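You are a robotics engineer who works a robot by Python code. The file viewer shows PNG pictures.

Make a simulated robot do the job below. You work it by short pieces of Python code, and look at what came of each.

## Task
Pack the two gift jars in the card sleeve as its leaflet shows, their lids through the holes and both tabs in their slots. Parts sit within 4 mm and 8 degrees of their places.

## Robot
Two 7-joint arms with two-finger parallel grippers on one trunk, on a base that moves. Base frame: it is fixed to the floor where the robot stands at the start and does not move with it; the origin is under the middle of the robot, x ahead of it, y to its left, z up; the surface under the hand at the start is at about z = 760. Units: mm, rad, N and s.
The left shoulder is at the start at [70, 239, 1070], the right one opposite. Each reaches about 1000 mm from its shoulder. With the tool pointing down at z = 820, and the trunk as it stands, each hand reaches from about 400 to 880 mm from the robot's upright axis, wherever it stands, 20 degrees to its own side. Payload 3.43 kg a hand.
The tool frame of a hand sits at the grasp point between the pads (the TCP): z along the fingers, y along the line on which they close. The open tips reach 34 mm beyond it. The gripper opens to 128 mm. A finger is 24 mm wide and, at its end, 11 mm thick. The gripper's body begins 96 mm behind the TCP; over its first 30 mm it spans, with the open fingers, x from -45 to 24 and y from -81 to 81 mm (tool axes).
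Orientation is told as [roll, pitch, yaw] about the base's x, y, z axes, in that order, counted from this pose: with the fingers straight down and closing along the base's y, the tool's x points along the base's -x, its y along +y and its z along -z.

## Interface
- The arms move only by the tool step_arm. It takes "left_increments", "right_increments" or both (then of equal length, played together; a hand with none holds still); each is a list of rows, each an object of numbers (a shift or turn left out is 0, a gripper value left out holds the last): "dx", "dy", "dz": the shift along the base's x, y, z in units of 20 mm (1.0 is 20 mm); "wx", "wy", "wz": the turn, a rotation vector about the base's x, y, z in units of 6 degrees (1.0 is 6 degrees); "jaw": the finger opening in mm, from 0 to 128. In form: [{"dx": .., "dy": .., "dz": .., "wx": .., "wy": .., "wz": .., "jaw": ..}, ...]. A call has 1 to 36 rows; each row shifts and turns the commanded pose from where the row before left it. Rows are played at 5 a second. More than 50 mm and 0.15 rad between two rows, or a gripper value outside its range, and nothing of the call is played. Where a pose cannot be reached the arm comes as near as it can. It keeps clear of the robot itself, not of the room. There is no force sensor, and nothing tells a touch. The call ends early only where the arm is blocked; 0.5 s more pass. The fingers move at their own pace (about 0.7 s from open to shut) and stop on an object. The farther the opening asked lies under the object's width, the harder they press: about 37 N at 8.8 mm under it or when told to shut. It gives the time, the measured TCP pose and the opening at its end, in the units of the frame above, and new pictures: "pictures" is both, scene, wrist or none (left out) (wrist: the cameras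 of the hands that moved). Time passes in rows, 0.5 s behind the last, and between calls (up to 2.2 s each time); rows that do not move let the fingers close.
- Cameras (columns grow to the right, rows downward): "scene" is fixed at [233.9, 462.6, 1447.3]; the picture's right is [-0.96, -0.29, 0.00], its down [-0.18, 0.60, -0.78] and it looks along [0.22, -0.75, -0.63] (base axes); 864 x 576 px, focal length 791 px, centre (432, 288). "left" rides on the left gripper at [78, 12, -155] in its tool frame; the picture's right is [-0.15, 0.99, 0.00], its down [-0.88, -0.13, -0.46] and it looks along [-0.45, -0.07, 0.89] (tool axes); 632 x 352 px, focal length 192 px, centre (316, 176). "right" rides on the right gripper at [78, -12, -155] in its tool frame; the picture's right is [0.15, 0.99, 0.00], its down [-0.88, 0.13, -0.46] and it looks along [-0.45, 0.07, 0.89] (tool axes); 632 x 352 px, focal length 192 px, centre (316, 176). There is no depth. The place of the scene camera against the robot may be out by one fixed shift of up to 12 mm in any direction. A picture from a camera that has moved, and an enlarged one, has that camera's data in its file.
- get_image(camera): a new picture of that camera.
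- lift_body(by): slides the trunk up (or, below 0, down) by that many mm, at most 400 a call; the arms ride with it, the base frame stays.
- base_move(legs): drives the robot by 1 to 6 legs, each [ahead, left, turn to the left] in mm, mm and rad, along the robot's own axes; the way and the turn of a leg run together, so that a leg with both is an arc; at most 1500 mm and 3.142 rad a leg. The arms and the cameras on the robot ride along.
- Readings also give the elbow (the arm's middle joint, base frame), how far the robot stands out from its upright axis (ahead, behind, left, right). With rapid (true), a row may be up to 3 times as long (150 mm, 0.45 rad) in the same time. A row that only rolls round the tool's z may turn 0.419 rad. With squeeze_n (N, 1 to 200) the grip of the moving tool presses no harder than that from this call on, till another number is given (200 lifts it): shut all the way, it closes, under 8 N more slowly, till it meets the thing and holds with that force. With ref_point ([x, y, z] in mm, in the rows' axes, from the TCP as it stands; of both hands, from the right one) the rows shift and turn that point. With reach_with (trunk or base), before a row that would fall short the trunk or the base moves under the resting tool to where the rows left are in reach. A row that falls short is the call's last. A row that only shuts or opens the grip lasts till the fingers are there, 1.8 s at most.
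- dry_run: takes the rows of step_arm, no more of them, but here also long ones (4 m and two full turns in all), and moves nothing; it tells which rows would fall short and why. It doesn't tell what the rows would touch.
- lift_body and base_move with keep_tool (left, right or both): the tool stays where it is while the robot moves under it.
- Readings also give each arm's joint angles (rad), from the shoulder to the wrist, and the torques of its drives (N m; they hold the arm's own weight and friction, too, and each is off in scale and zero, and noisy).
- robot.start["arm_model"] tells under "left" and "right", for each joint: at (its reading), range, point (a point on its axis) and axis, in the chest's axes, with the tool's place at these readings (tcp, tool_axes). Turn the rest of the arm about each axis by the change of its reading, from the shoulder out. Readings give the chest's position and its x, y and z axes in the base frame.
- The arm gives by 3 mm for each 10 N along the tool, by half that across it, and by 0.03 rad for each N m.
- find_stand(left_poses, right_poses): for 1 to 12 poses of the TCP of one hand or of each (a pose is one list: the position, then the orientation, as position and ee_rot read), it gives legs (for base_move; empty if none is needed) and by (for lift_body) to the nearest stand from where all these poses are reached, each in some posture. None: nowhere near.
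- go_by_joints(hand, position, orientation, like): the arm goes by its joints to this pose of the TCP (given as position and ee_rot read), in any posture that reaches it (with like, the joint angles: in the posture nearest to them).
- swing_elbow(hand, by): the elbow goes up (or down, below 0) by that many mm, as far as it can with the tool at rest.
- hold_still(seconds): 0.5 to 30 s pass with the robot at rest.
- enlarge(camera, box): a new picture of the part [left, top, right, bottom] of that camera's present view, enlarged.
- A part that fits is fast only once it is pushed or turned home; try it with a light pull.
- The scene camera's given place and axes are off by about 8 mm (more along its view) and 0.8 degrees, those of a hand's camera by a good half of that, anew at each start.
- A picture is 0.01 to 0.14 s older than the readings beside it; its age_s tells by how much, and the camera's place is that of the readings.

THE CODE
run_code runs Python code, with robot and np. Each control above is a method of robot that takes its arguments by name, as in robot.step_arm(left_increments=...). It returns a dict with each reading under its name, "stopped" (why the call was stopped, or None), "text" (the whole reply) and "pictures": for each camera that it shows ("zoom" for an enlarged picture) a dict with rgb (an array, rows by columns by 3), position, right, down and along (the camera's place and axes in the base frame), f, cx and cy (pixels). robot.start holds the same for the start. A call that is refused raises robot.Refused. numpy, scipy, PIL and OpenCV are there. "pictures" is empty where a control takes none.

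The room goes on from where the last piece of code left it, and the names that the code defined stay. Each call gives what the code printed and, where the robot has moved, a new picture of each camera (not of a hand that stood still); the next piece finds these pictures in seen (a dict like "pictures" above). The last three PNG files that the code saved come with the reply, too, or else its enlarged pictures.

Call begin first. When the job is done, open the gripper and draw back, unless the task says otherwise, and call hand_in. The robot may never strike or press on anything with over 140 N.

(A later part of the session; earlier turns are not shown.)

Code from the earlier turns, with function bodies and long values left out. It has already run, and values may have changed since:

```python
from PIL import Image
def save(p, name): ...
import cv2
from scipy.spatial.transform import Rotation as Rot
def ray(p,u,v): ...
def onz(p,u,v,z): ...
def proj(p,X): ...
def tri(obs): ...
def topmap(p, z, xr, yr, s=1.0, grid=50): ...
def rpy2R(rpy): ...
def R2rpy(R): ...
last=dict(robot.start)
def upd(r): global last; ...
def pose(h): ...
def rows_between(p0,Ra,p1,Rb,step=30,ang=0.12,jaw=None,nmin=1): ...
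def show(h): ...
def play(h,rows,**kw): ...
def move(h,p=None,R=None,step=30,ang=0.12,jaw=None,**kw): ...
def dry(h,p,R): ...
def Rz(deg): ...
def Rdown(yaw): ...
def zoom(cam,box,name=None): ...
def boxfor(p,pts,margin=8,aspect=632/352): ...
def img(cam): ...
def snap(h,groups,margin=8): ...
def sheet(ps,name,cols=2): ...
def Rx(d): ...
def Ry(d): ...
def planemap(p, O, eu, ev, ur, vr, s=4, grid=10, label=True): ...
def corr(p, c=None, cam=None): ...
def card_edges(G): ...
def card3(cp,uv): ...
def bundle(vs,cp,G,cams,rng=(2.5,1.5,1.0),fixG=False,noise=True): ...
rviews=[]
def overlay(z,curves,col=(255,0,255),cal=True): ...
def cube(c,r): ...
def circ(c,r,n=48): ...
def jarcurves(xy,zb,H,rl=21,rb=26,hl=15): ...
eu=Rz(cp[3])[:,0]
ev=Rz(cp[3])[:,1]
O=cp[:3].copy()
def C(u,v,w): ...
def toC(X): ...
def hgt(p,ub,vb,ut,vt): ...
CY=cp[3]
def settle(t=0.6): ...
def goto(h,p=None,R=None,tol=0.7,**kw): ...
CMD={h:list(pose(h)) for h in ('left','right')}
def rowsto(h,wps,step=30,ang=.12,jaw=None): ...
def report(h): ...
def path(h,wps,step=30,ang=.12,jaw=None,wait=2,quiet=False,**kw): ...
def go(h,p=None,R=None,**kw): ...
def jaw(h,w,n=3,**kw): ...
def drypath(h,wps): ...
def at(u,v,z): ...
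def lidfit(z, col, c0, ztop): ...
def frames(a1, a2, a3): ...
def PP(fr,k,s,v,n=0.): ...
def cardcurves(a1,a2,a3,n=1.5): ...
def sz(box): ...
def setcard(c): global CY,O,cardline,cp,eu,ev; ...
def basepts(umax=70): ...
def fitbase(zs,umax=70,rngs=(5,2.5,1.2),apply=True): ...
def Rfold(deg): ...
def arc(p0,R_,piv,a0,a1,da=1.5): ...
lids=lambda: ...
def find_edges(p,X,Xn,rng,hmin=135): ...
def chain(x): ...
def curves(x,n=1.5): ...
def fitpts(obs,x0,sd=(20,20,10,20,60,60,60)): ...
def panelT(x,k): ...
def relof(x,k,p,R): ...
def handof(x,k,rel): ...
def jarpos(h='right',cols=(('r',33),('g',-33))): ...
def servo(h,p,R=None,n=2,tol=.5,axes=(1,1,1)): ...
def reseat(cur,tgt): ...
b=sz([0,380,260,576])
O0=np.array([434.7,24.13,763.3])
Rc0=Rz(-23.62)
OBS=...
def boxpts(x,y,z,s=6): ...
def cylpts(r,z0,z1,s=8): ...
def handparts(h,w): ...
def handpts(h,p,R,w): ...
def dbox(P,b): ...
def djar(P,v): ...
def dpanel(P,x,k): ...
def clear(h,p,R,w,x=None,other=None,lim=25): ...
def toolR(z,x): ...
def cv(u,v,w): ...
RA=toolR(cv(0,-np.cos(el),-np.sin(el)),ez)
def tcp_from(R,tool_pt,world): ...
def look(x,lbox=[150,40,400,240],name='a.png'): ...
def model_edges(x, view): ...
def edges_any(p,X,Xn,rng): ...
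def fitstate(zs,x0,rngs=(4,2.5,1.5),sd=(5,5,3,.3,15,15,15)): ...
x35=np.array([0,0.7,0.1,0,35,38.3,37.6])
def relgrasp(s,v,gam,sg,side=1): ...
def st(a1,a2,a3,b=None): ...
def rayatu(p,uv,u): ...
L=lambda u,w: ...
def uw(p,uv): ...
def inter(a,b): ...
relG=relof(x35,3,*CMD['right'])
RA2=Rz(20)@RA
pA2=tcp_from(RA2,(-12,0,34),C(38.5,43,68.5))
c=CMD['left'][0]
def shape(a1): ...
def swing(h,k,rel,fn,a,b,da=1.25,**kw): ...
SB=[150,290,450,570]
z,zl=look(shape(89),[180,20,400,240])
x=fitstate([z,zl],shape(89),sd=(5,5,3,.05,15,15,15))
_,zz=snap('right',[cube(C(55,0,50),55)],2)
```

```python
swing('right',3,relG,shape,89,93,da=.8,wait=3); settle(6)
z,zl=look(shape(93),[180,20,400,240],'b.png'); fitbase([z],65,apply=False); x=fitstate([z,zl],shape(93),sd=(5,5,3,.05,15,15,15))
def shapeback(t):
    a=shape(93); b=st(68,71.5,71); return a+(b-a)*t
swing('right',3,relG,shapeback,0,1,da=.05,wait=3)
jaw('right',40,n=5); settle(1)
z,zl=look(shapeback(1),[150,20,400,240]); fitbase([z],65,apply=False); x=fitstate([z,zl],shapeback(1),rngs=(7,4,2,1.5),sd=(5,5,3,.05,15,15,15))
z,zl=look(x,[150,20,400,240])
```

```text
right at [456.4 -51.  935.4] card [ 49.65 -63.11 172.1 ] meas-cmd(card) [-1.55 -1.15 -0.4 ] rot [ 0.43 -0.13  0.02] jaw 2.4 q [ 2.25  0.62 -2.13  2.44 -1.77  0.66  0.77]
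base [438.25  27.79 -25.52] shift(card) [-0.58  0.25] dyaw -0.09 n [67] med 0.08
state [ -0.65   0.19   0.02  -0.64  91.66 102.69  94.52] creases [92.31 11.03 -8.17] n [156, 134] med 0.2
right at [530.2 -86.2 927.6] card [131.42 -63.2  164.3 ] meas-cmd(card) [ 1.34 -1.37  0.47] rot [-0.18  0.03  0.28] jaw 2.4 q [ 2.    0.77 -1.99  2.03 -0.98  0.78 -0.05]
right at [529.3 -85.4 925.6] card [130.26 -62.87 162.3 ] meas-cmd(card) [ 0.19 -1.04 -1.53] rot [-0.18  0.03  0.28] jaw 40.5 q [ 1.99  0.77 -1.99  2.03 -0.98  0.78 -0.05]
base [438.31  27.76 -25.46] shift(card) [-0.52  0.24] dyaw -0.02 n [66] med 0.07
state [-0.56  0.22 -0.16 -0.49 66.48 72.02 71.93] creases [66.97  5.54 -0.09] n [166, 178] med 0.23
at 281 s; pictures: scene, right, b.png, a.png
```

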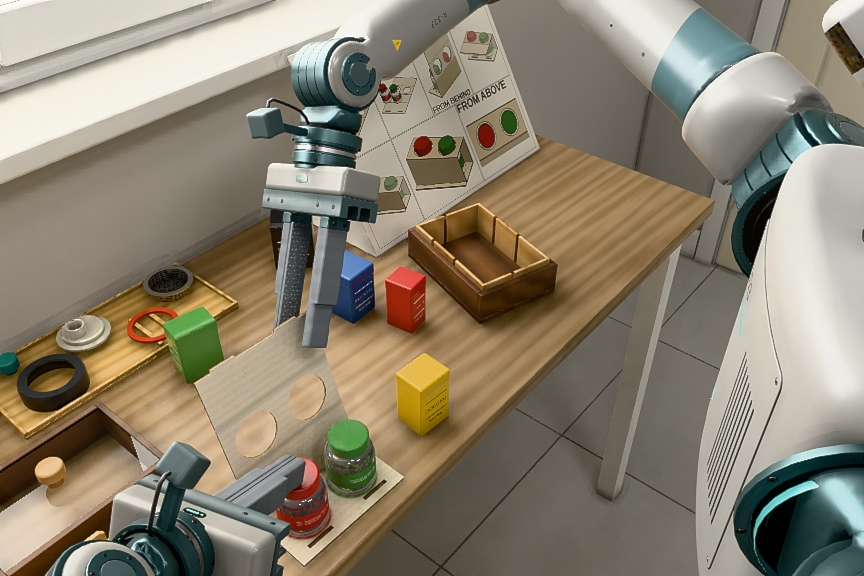

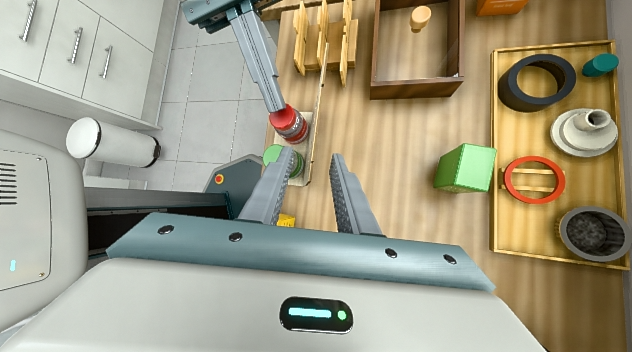

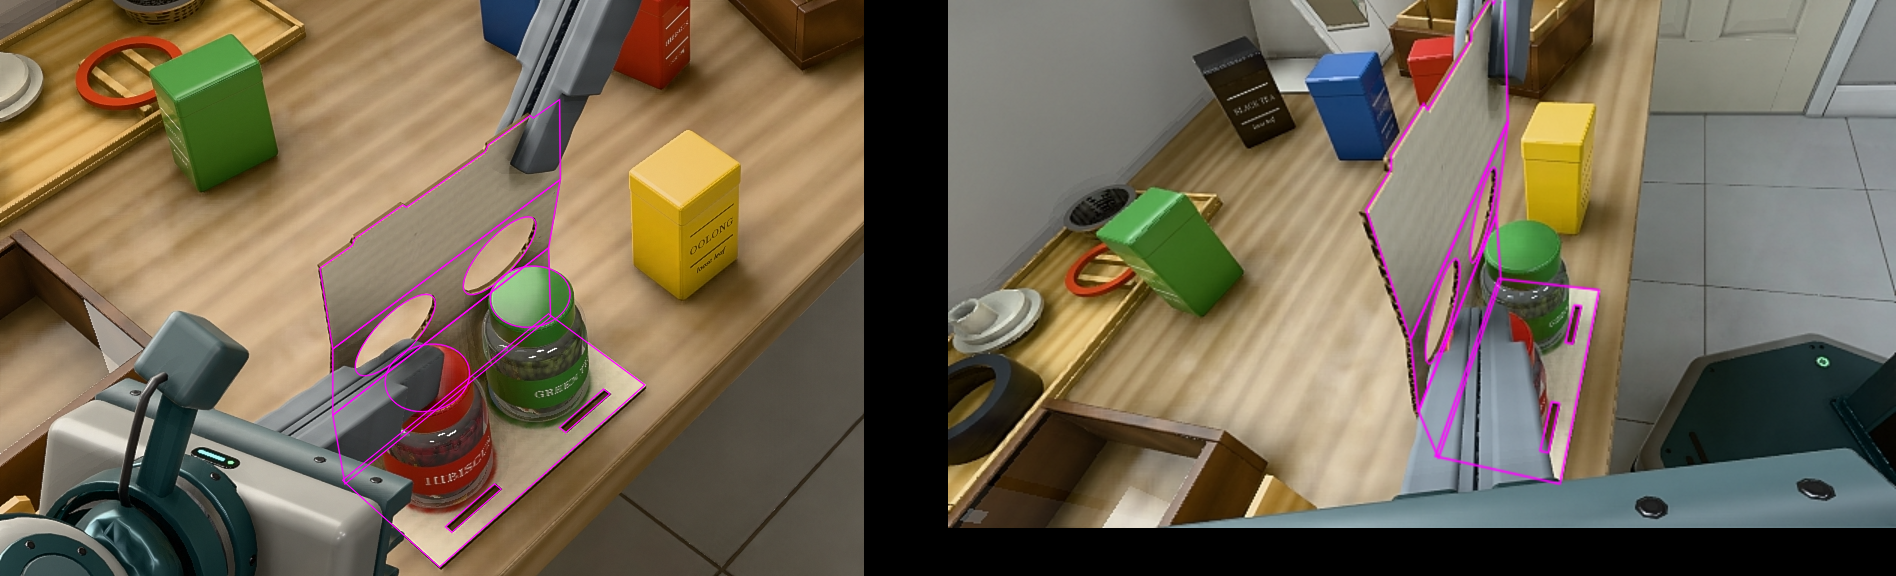

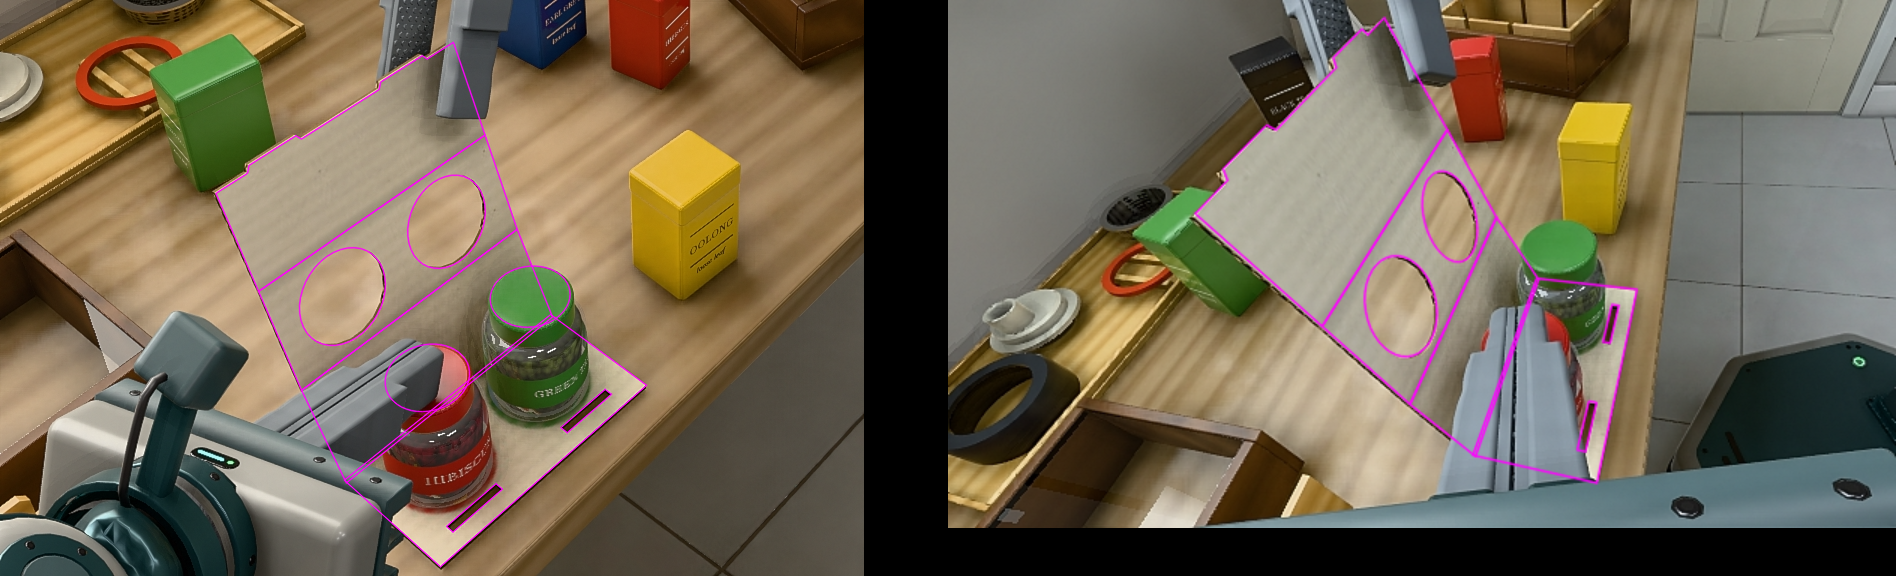

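```python
setcard(fitbase([z],65,apply=False))
x67=np.array([0,0,0,0,66.6,72,72.]); x35=x67.copy()
def relback(s,v,el):
    e=np.radians(el); zz=np.array([-np.sin(e),-np.cos(e),0]); R=toolR(zz,[np.cos(e),-np.sin(e),0]); return (np.array([s,v,0])-34*zz,R)
for el in (42,47,52):
    rel=relback(20,63,el); print(el)
    for xx,w in ((x67,16),(st(90,180,180),2.4),(st(90,95,95),2.4)):
        print('   ',clear('left',*handof(xx,1,rel),w,xx,None,22))
    p,R=handof(x67,1,rel); drypath('left',[(CMD['left'][0]+[0,0,40]+30*ev,RA2),(p+40*ev+[0,0,40],R),(p,R),handof(st(91,95,95),1,rel)])
```

```text
base [438.3   27.76 -25.46] shift(card) [-0.52  0.24] dyaw -0.02 n [66] med 0.08
42
    body/racktab:-13 body/box:-6 fing/racklong:-5 fing/rack:-4 body/rack:-2 body/racklong:-2 fing/table:4 fing/p1:6 fing/Rjar:7 fing/p2:12 fing/p0:12 fing/racktab:16
    body/racktab:-6 fing/p1:-0 fing/Rjar:2 fing/rack:5 fing/p2:9 fing/p0:10 fing/table:13 body/rack:17 body/racklong:17 fing/racktab:21
    body/racktab:-6 fing/p1:-0 fing/Rjar:2 fing/rack:5 fing/p0:10 fing/p2:10 fing/table:13 body/rack:17 body/racklong:17 fing/racktab:21
4 every row is in reach
47
    fing/racklong:-5 body/racktab:-4 fing/rack:2 body/box:4 fing/table:5 fing/Rjar:6 body/rack:6 body/racklong:6 fing/p1:6 fing/p2:9 fing/p0:13
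    fing/p1:-0 fing/Rjar:2 body/racktab:5 fing/p2:6 fing/p0:10 fing/rack:11 fing/table:14
    fing/p1:-0 fing/Rjar:2 body/racktab:5 fing/p2:6 fing/p0:10 fing/rack:11 fing/table:14
4 every row is in reach
52
    fing/racklong:-4 body/racktab:3 fing/Rjar:5 fing/table:6 fing/p1:6 fing/p2:7 fing/rack:9 body/box:13 fing/p0:13 body/rack:16 body/racklong:16
    fing/p1:-0 fing/Rjar:1 fing/p2:3 fing/p0:11 fing/table:14 body/racktab:16 fing/rack:18
    fing/p1:-0 fing/Rjar:1 fing/p2:3 fing/p0:11 fing/table:14 body/racktab:16 fing/rack:18
4 every row is in reach
at 281 s; pictures: scene
```

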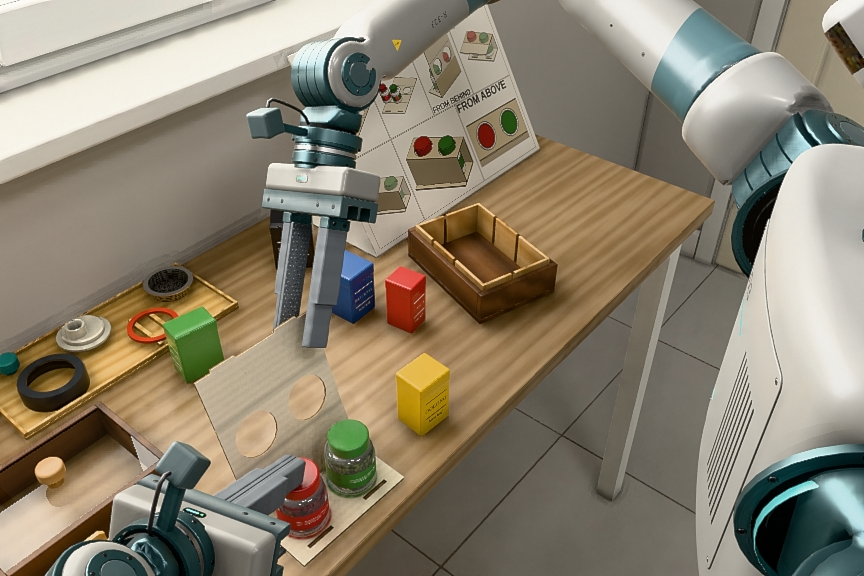

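```python
a2_=zoom('right',[275,0,395,110]); a2_['hand']='right'
a3_=rviews[3][0]
sheet([a2_,b],'a.png')
Image.fromarray(cv2.resize(planemap(corr(a2_),C(0,0,52),eu,ev,(20,200),(90,320),3,10),None,fx=1,fy=1)).save('b.png')
```

```text
at 281 s; pictures: a.png, b.png
```

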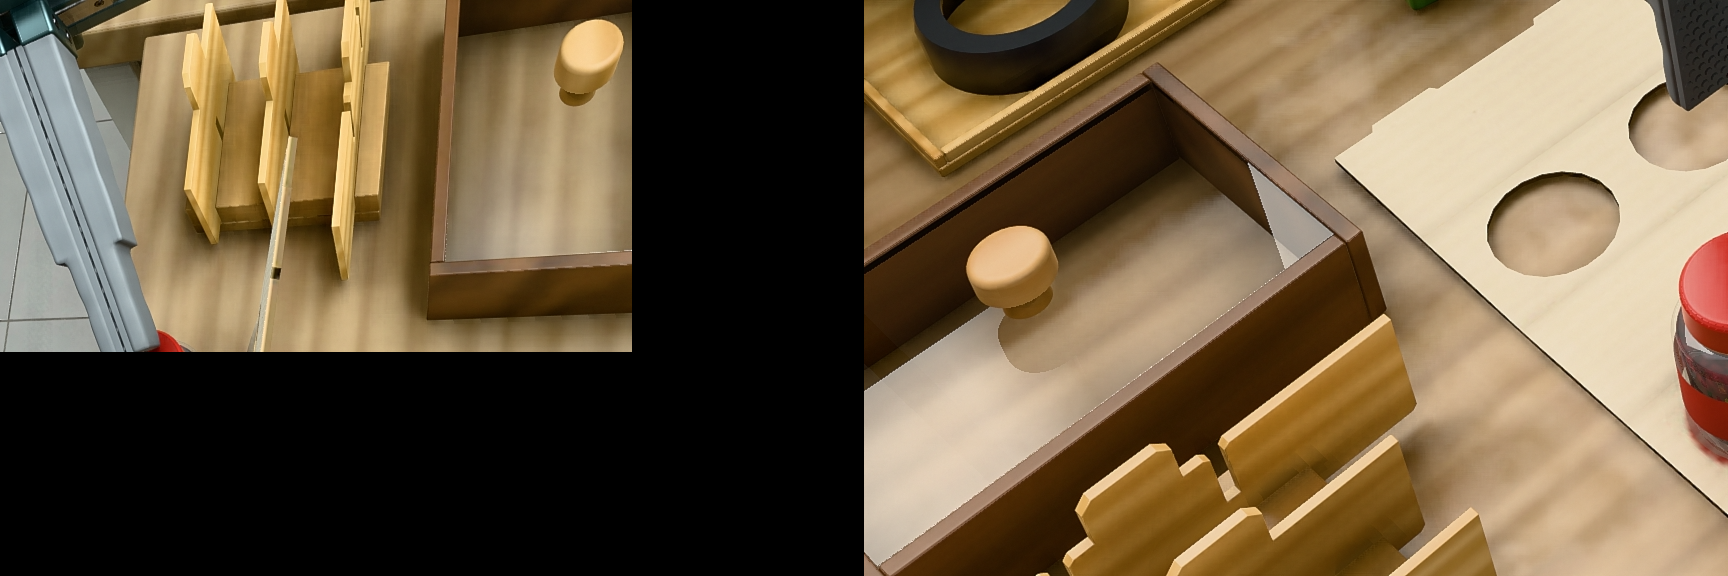

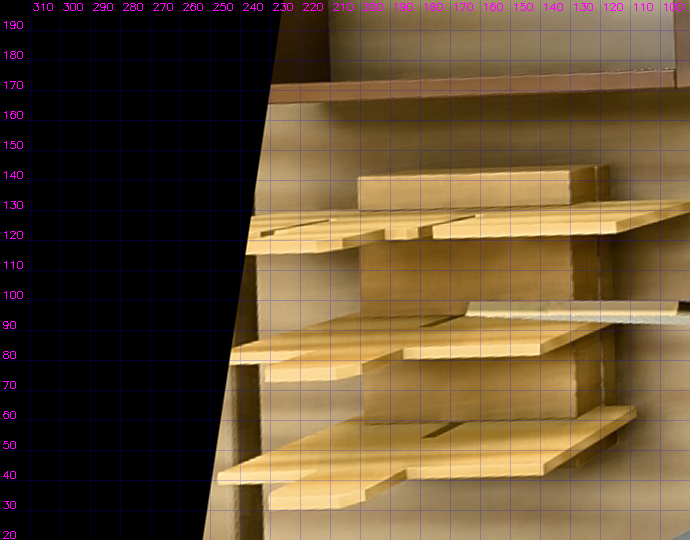

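```python
for s_,r_ in (((386,510),(264,78)),((294,446),(345,57)),((522,318),(335,224))):
    X,e=tri([(corr(b),*s_),(corr(a2_),*r_)]); print((X-O0)@Rc0,e)
OBS['racktab']=([42,134],[183,225],[-3,68]); OBS['rack']=([42,134],[136,285],[-3,53]); OBS['racklong']=([125,134],[112,300],[-3,53])
for dv in (0,-15,-25):
  for el in (44,49):
    rel=relback(22,63,el); print(dv,el)
    for xx,w in ((x67,16),(st(90,180,180),2.4)):
        xx=xx.copy(); xx[1]=dv
        print('   ',' '.join(t for t in clear('left',*handof(xx,1,rel),w,xx,None,22).split() if 'jar' not in t))
```

```text
[ 91.38 187.53  66.93] [1.5367297918013092, 1.5367297918014136]
[131.04 192.77  67.38] [1.9218996343093946, 1.9218996343092594]
[129.73 115.61  53.79] [0.21792312443269998, 0.21792312443285422]
0 44
    body/racktab:-4 fing/racklong:-4 body/box:-0 fing/rack:2 fing/p1:6 fing/table:7 body/rack:8 body/racklong:8 fing/p2:10 fing/p0:14
    fing/p1:-0 fing/p2:7 body/racktab:10 fing/rack:11 fing/p0:12 fing/table:15
0 49
    fing/racklong:-4 body/racktab:5 fing/p1:6 fing/table:7 fing/rack:8 fing/p2:8 body/box:9 fing/p0:15 body/rack:19 body/racklong:19
    fing/p1:-0 fing/p2:5 fing/p0:13 fing/table:16 fing/rack:17 body/racktab:21
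-15 44
    fing/racklong:-4 body/box:-0 body/racktab:3 fing/p1:6 fing/table:7 body/rack:8 body/racklong:8 fing/p2:10 fing/rack:11 fing/p0:14
    fing/p1:-0 fing/p2:7 fing/p0:12 body/racktab:12 fing/table:15 fing/rack:22
-15 49
    fing/racklong:1 fing/p1:6 fing/table:7 fing/p2:8 body/box:9 body/racktab:15 fing/p0:15 body/rack:19 body/racklong:19 fing/rack:19
    fing/p1:-0 fing/p2:5 fing/p0:13 fing/table:16
-25 44
    body/box:-0 fing/racklong:2 body/racktab:5 fing/p1:6 fing/table:7 body/rack:8 body/racklong:8 fing/p2:10 fing/p0:14 fing/rack:17
    fing/p1:-0 fing/p2:7 fing/p0:12 fing/table:15 body/racktab:19
-25 49
    fing/p1:6 fing/table:7 fing/p2:8 fing/racklong:9 body/box:9 fing/p0:15 body/rack:18 body/racklong:18 body/racktab:19
    fing/p1:-0 fing/p2:5 fing/p0:13 fing/table:16
at 281 s; pictures: none, as the robot has not moved
```

```python
c=CMD['left'][0]
path('left',[(c+[0,0,12],None)],step=2.5,wait=0,quiet=True)
path('left',[(c+[0,0,50]+40*ev,None)],step=12,wait=1,quiet=True)
pG,RG=handof(x67,3,relgrasp(30,-45,58,1))
go('right',pG,RG,step=2,wait=2); servo('right',pG)
jaw('right',10,n=3); jaw('right',0,n=6); settle(.8)
z=sz(SB); fitbase([z],65,apply=False)
c=CMD['right'][0]
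go('right',c-25*ev,step=1.0,wait=3)
z=sz(SB); setcard([*(O-25*ev)[:2],CY]); fitbase([z],65,rngs=(6,3,1.2))
z,zl=look(x67,[150,20,400,240])
```

```text
right at [528.7 -86.  924.9] card [130.52 -63.85 161.6 ] meas-cmd(card) [ 0.32 -0.83 -1.75] rot [-0.12  0.34  0.34] jaw 40.5 q [ 1.99  0.77 -2.    2.05 -1.02  0.76 -0.04]
right at [528.5 -86.7 927.1] card [130.64 -64.57 163.8 ] meas-cmd(card) [-0.63 -1.34 -0.75] rot [-0.12  0.34  0.46] jaw 40.5 q [ 1.99  0.77 -2.    2.05 -1.01  0.77 -0.04]
right at [528.6 -86.8 927.6] card [130.77 -64.62 164.3 ] meas-cmd(card) [-0.49 -1.39 -0.25] rot [ 0.1  -0.13  0.43] jaw 10.1 q [ 1.99  0.78 -2.    2.05 -1.02  0.76 -0.04]
right at [528.7 -87.2 927.8] card [131.04 -64.93 164.5 ] meas-cmd(card) [-0.23 -1.71 -0.05] rot [ 0.01 -0.06  0.43] jaw 2.4 q [ 1.99  0.78 -2.    2.05 -1.02  0.76 -0.04]
base [438.11  27.86 -25.23] shift(card) [-0.23  0.01] dyaw 0.24 n [77] med 0.07
right at [ 518.9 -109.4  926.6] card [131.73 -89.19 163.3 ] meas-cmd(card) [ 0.46 -0.97 -1.25] rot [ 0.28 -0.08  0.17] jaw 2.4 q [ 1.99  0.84 -2.    2.08 -1.03  0.78 -0.06]
base [427.22   7.11 -25.72] shift(card) [-1.13  1.59] dyaw -0.26 n [80] med 0.1
at 297 s; pictures: scene, right, left, a.png
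```

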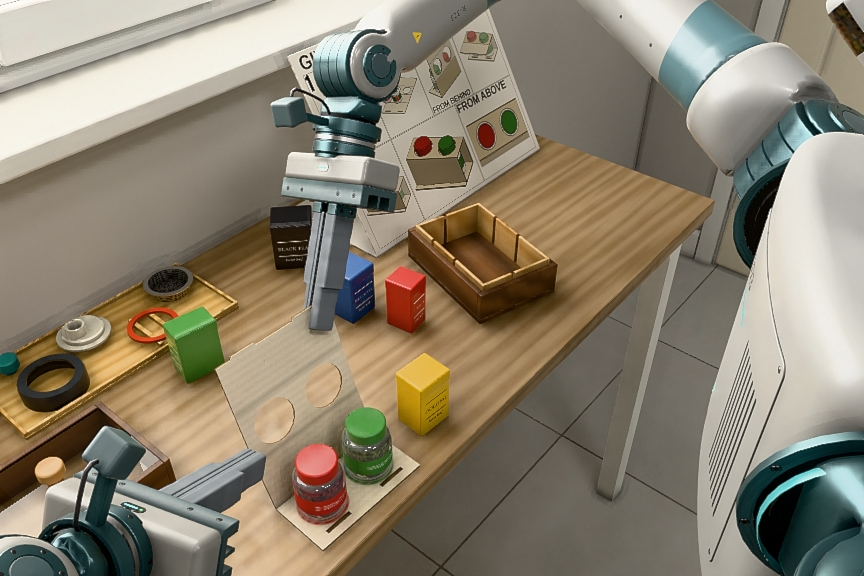

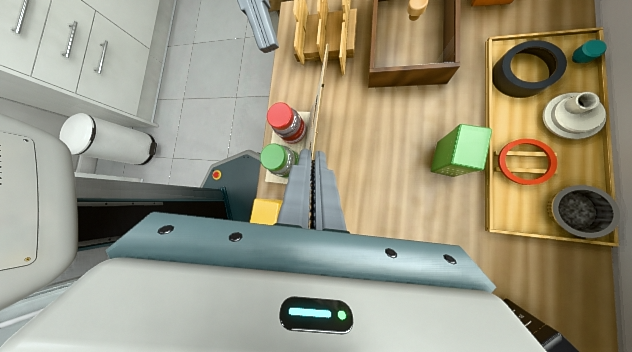

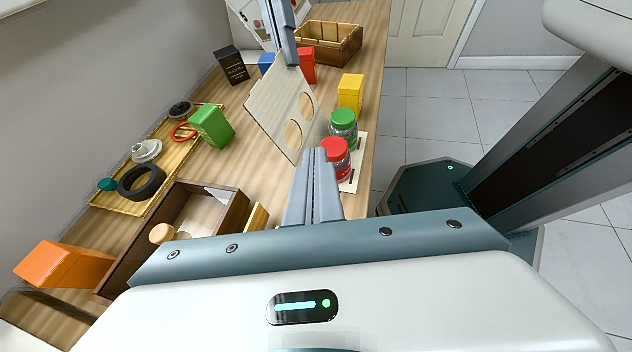

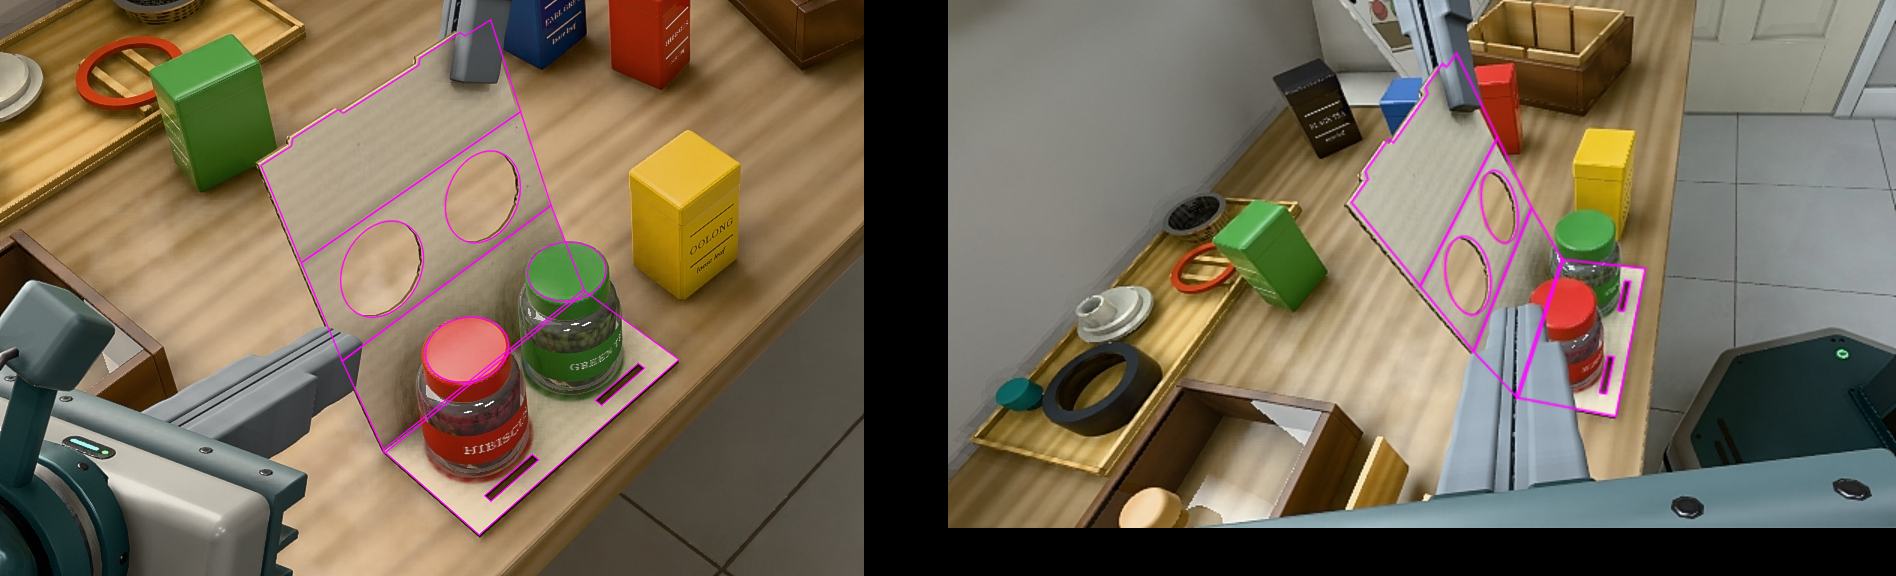

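```python
def jars(zs):
    for z in zs:
        for col,v in (('r',33),('g',-33)):
            c,r_,e_=lidfit(z,col,C(41.3,v,0),763.3+68.5); print(col,toC([*c,0])[:2],round(r_,2),round(e_,2),end=' | ')
        print()
jars([z,zl])
x=fitstate([z,zl],x67,sd=(1,1,1,.05,15,15,15)); xA=np.array([0,0,0,0,x[4],x[5],x[6]])
relA=relback(22,63,49); pB1,RB1=handof(xA,1,relA)
pre=pB1-RB1[:,2]*45
wps=[(pre-RB1[:,2]*40+[0,0,25],RB1),(pre,RB1)]
p0,Ra=CMD['left']
for t in np.linspace(0,1,5):
    R=Rot.from_rotvec(Rot.from_matrix(RB1@Ra.T).as_rotvec()*t).as_matrix()@Ra; print(round(t,1),clear('left',p0+(wps[0][0]-p0)*t,R,16,xA,('right',*pose('right'),2),25))
print(clear('left',pre,RB1,16,xA,None,25)); print(clear('left',pB1,RB1,16,xA,None,25))
if drypath('left',wps+[(pB1,RB1)]):
    path('left',wps,step=10,ang=.07,jaw=18,wait=4)
    z,zl=look(xA,[220,60,420,240]); print(last['text'])
```

```text
r [41.73 33.55] 20.89 0.04 | g [ 41.48 -33.15] 20.75 0.15 | 
r [42.08 34.19] 20.74 0.17 | g [ 42.1  -32.68] 20.28 0.28 | 
state [ 0.17 -0.11 -0.12 -0.48 65.29 70.42 72.67] creases [65.77  5.13  2.24] n [190, 182] med 0.2
0.0 
0.2 
0.5 
0.8 
1.0 
fing/racklong:7 fing/p2:15 fing/p1:16 body/knob:21
fing/p1:6 fing/table:7 fing/Rjar:7 body/box:7 fing/racklong:7 fing/p2:8 fing/p0:15 body/rack:18 body/racklong:18 body/racktab:18 body/knob:24
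3 every row is in reach
left at [571.4  61.9 833.1] card [106.12 111.93  69.8 ] meas-cmd(card) [ 1.   -2.89 -2.85] rot [-0.06  0.26  0.13] jaw 17.9 q [ 1.56  0.47 -1.78  1.35  2.44 -1.44  2.02]
clock: 300.8
left_position: [571.4, 61.9, 833.1]
left_ee_rot: [0.553, 0.64, 1.476]
left_opening: 17.9
left_joint angles: [1.564, 0.468, -1.78, 1.354, 2.436, -1.436, 2.021]
left_joint torques: [29.86, 0.37, 6.86, -1.89, 0.81, 0.01, 0.03]
left_elbow: [467.4, 404.1, 1063.8]
right_position: [518.1, -108.9, 925.9]
right_ee_rot: [-0.368, 0.53, -2.202]
right_opening: 2.4
right_joint angles: [2.002, 0.838, -2.014, 2.086, -1.019, 0.777, -0.063]
right_joint torques: [21.02, -3.23, 10.71, -0.56, 0.3, -0.27, -0.18]
right_elbow: [358.6, -537.3, 1192.4]
left joints allow a turn about the tool's z of: [5.236, -1.222]
trunk travel left (down, up): [-555.0, 385.0]
robot x, y, heading: [2.5, 1.2, 0.003]
stands out: [772.0, 299.0, 485.0, 619.0]
chest position: [4.7, -0.1, 1075.5]
chest axes: [[1.0, 0.0, -0.0044], [0.0, 1.0, 0.0005], [0.0044, -0.0005, 1.0]]
at 301 s; pictures: scene, left, a.png
```

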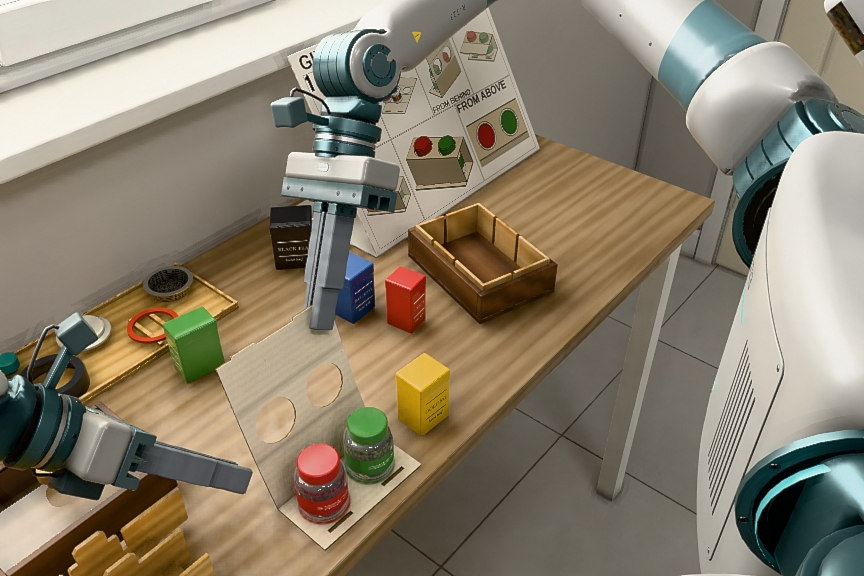

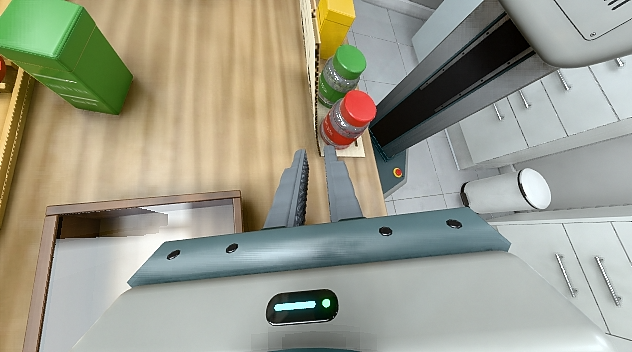

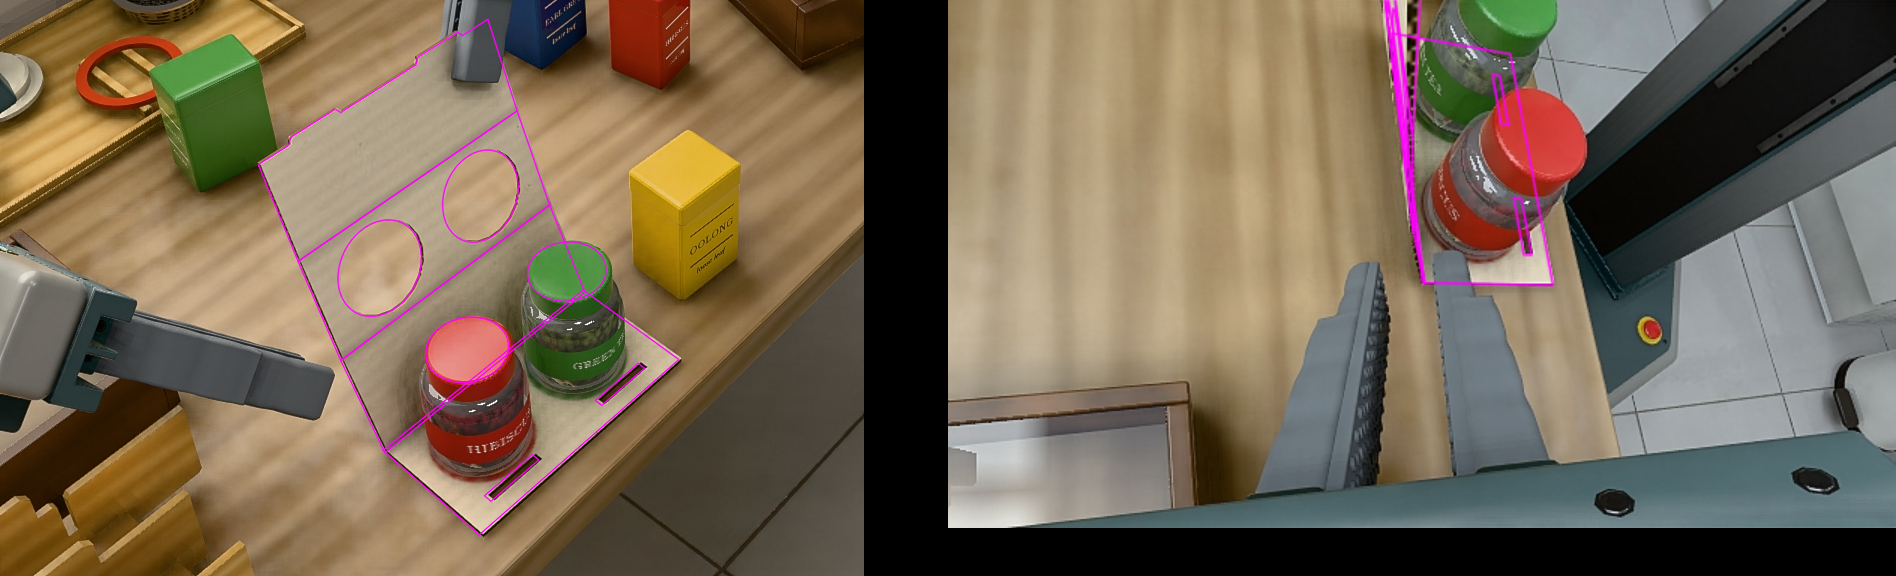

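```python
jaw('right',30,n=4)
p,R=CMD['right']; go('right',p-R[:,2]*45-ev*25,step=10,wait=3)
CMD['left'][0]=CMD['left'][0]+cv(0.7,-1.5,-2.6)
z=sz(SB); fitbase([z],65)
_,zz=snap('right',[cube(C(80,0,70),85)],2)
x=fitstate([z,zz[0]],x67,sd=(1,1,1,.05,15,15,15)); xA=np.array([0,0,0,0,x[4],x[5],x[6]])
pB1,RB1=handof(xA,1,relA)
go('left',pB1-RB1[:,2]*20,RB1,step=6,wait=2)
go('left',pB1,RB1,step=4,wait=3); servo('left',pB1)
z,zl=look(xA,[260,90,380,200]); _,zz=snap('right',[cube(C(70,50,30),50)],2); sheet([zz[0],zl],'b.png')
```

```text
right at [ 520.2 -109.   925.8] card [134.16 -64.25 162.5 ] meas-cmd(card) [ 1.47 -0.04 -2.05] rot [0.14 0.02 0.29] jaw 30.6 q [ 2.    0.84 -2.01  2.08 -1.02  0.78 -0.06]
right at [ 508.6 -159.3  964.9] card [ 145.54 -114.6   201.6 ] meas-cmd(card) [ 0.94 -1.6   0.76] rot [0.14 0.02 0.29] jaw 30.6 q [ 2.06  0.96 -1.96  2.09 -0.94  0.92 -0.14]
base [425.77   6.05 -25.47] shift(card) [-0.84 -1.59] dyaw 0.25 n [80] med 0.09
state [-0.27  0.04  0.49  1.04 66.66 70.28 72.92] creases [65.62  3.62  2.64] n [209, 83] med 0.15
left at [554.6  52.5 819.3] card [96.33 97.34 56.  ] meas-cmd(card) [ 0.47 -1.09 -0.12] rot [-0.    0.26 -0.13] jaw 17.9 q [ 1.55  0.49 -1.78  1.44  2.41 -1.36  2.04]
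left at [543.1  47.4 805.1] card [88.14 87.79 41.8 ] meas-cmd(card) [-1.74  2.48 -0.46] rot [ 0.    0.3  -0.23] jaw 17.9 q [ 1.53  0.49 -1.78  1.47  2.39 -1.32  2.06]
left at [542.4  44.9 806.5] card [88.59 85.23 43.2 ] meas-cmd(card) [-1.59  0.86  0.09] rot [ 0.05  0.25 -0.08] jaw 17.9 q [ 1.53  0.48 -1.78  1.47  2.39 -1.32  2.06]
at 310 s; pictures: scene, right, left, a.png, b.png
```

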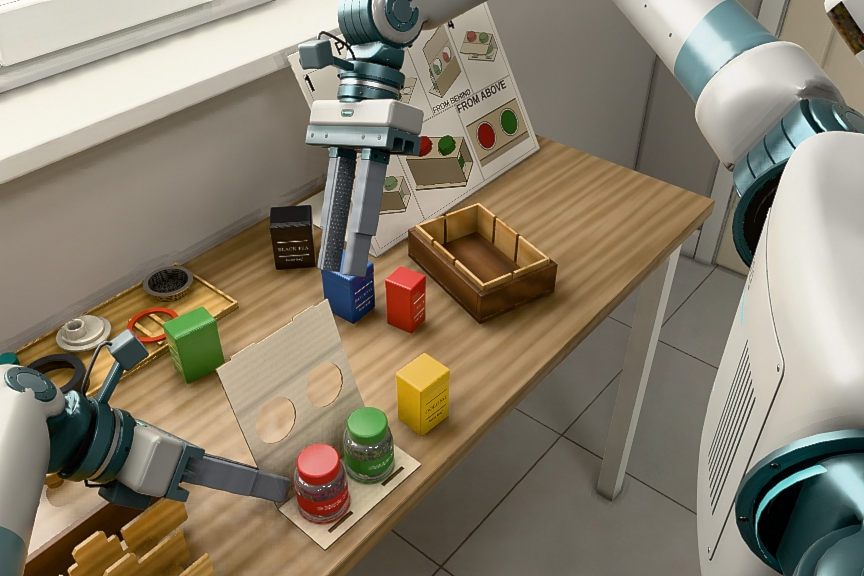

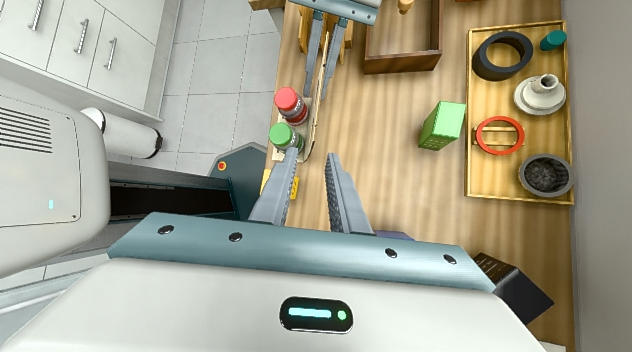

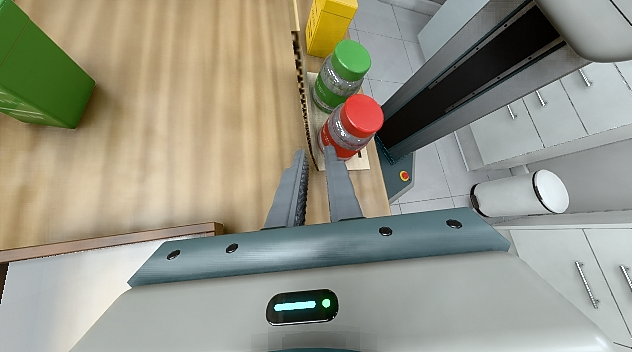

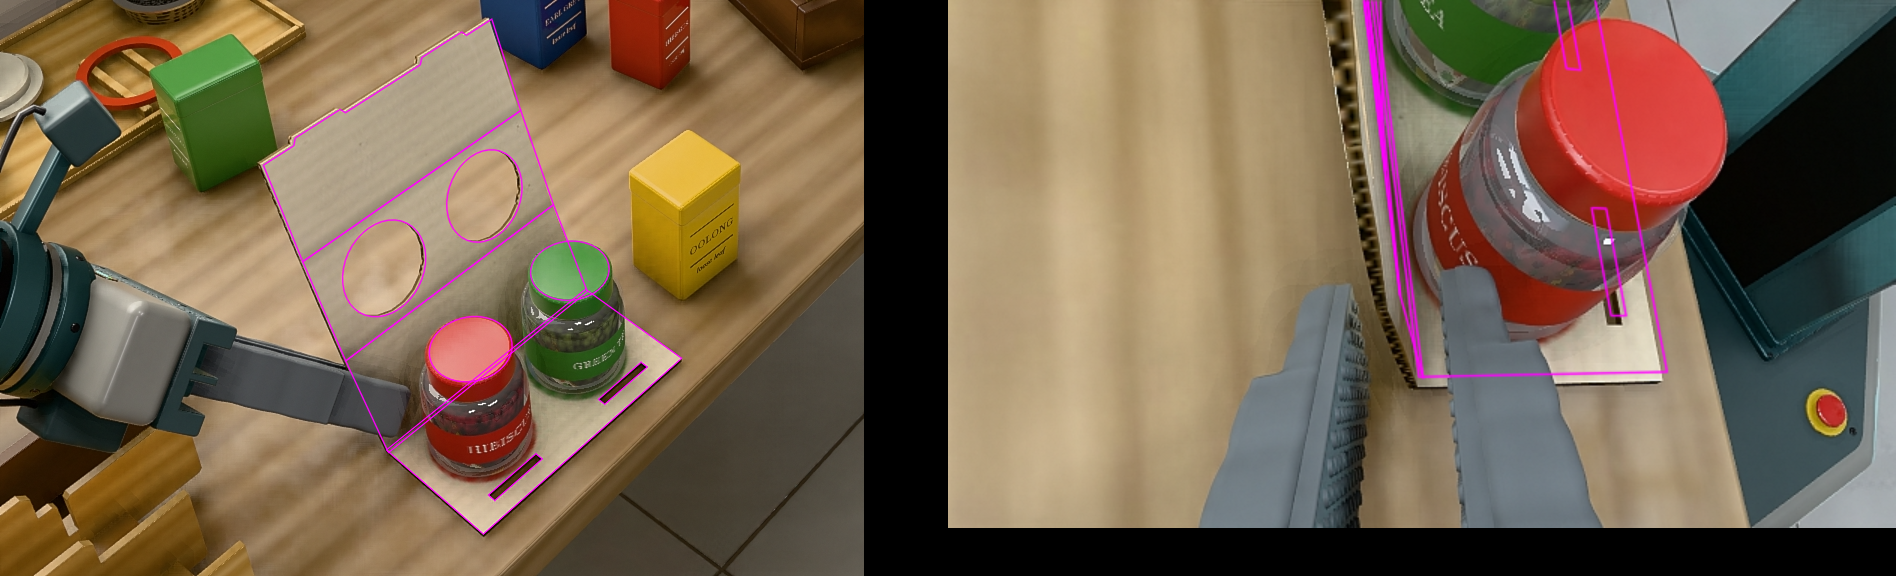

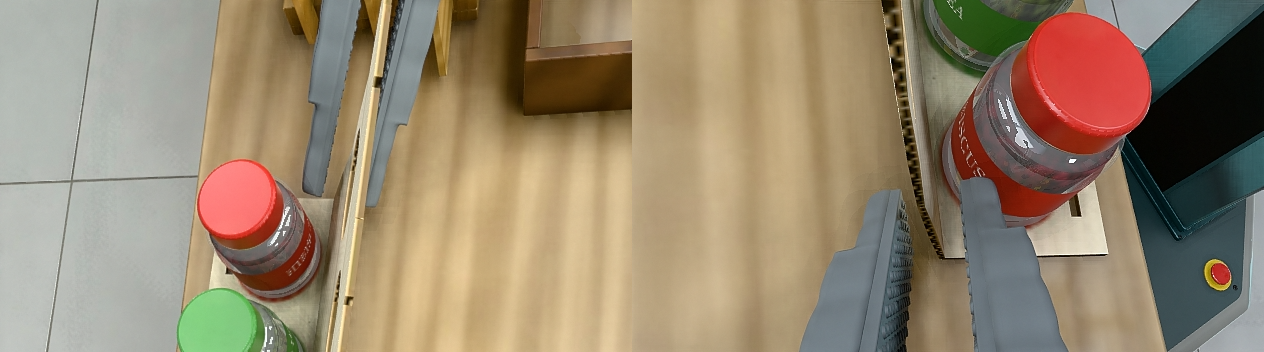

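```python
nB=panelT(xA,1)[1][:,2]
go('left',CMD['left'][0]-2.0*nB,step=1,wait=2)
jaw('left',8,n=4,squeeze_n=30)
zl1=zoom('left',[280,115,360,185])
jaw('left',0,n=6); settle(1); report('left')
z=sz(SB); fitbase([z],65,apply=False); jars([z])
zl=zoom('left',[260,90,380,200]); zl['hand']='left'
_,zz=snap('right',[cube(C(80,0,70),85)],2)
x=fitstate([z,zz[0]],xA,sd=(1,1,1,.05,15,15,15))
sheet([overlay(z,curves(x)+lids()),zl1,zl],'a.png')
```

```text
left at [544.1  44.3 804.6] card [90.38 85.42 41.3 ] meas-cmd(card) [-1.63  1.05 -1.02] rot [-0.19  0.14  0.08] jaw 17.9 q [ 1.53  0.48 -1.78  1.46  2.39 -1.33  2.06]
left at [544.   42.3 805.3] card [91.15 83.57 42.  ] meas-cmd(card) [-0.86 -0.8  -0.32] rot [ 0.07  0.43 -0.1 ] jaw 8.1 q [ 1.53  0.48 -1.78  1.46  2.39 -1.33  2.06]
left at [545.2  44.1 804.4] card [91.46 85.71 41.1 ] meas-cmd(card) [-0.55  1.34 -1.22] rot [ 0.08  0.48 -0.02] jaw 1.8 q [ 1.52  0.48 -1.78  1.45  2.39 -1.33  2.06]
left at [545.3  44.2 804.4] card [91.51 85.85 41.1 ] meas-cmd(card) [-0.51  1.47 -1.22] rot [ 0.08  0.48 -0.02] jaw 1.8 q [ 1.53  0.48 -1.78  1.45  2.39 -1.33  2.06]
base [427.27   6.09 -25.56] shift(card) [1.34 0.68] dyaw -0.09 n [77] med 0.09
r [42.69 34.33] 20.87 0.08 | g [ 42.43 -32.24] 20.82 0.1 | 
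state [ 1.2   0.9   0.19  0.74 67.24 70.27 73.24] creases [66.5   3.03  2.97] n [196, 115] med 0.19
at 315 s; pictures: scene, left, a.png
```

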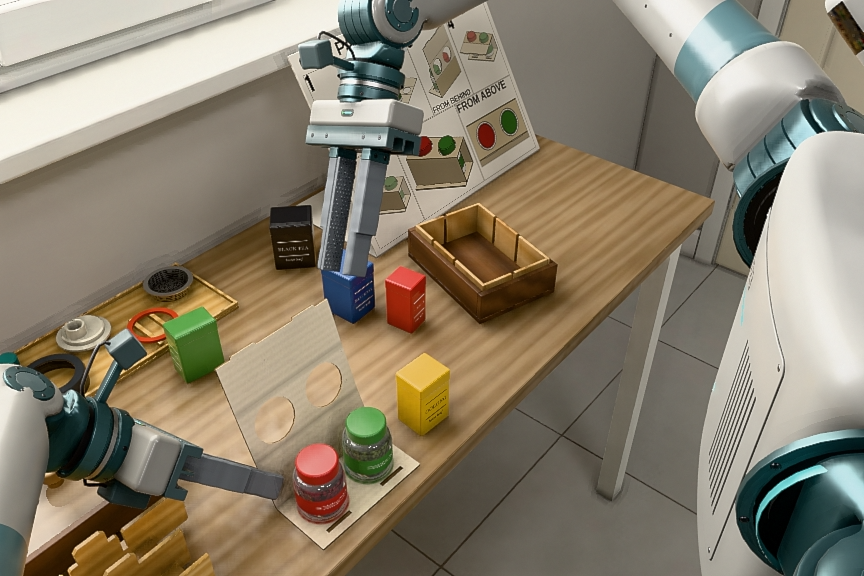

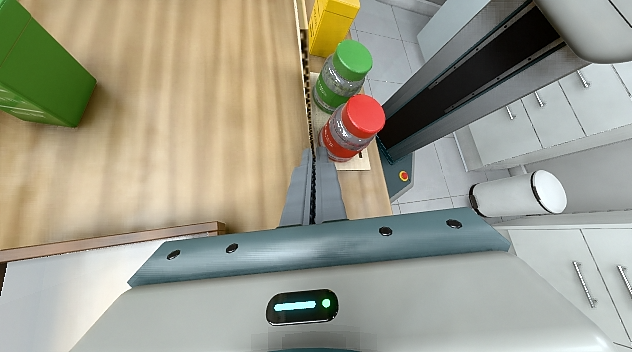

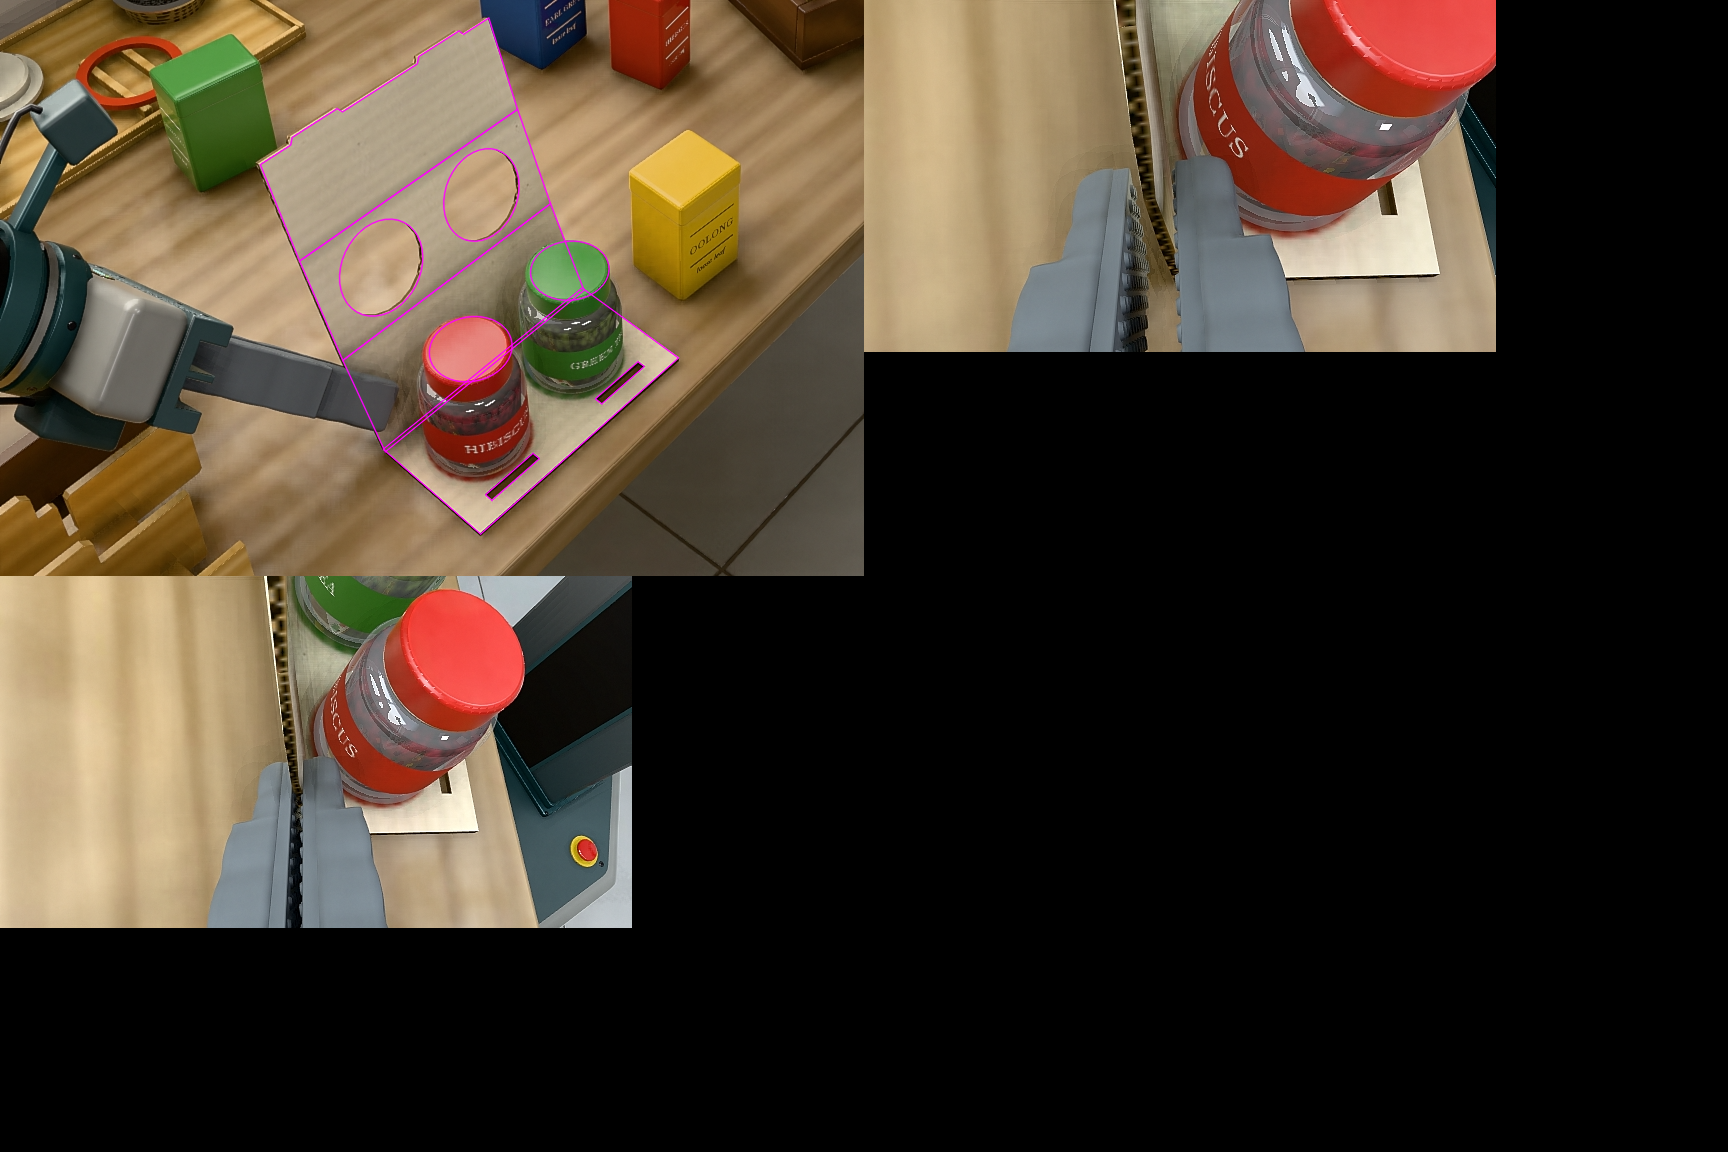

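```python
fitbase([z],65)
xA=np.array([0,0,0,0,66.7,71.5,72.5]); x35=np.zeros(7)
relA2=relof(xA,1,*CMD['left'])
fA=lambda a:st(a,a+5,a+5.5)
swing('left',1,relA2,fA,66.7,90,da=1.0,wait=3)
z=sz(SB); fitbase([z],65,apply=False); jars([z])
zl=zoom('left',[240,70,400,210]); zl['hand']='left'
_,zz=snap('right',[cube(C(70,0,70),85)],2)
x=fitstate([z,zz[0]],fA(90),sd=(1,1,1,1,15,15,15))
sheet([overlay(z,curves(x)+lids()),z,overlay(zz[0],curves(x)),zl],'a.png')
```

```text
base [427.27   6.09 -25.56] shift(card) [1.34 0.68] dyaw -0.09 n [77] med 0.09
left at [527.3  51.3 810.3] card [70.74 83.95 47.  ] meas-cmd(card) [-0.88  0.11  0.52] rot [ 0.02  0.28 -0.1 ] jaw 1.8 q [ 1.52  0.67 -1.74  1.8   2.13 -0.98  2.01]
base [427.47   5.53 -25.53] shift(card) [ 0.42 -0.42] dyaw 0.02 n [68] med 0.06
r [41.84 33.34] 20.86 0.07 | g [ 41.64 -33.29] 20.79 0.09 | 
state [ 0.36 -0.5   0.14  0.2  90.8  93.01 95.94] creases [90.6   2.21  2.93] n [200, 171] med 0.4
at 321 s; pictures: scene, left, a.png
```

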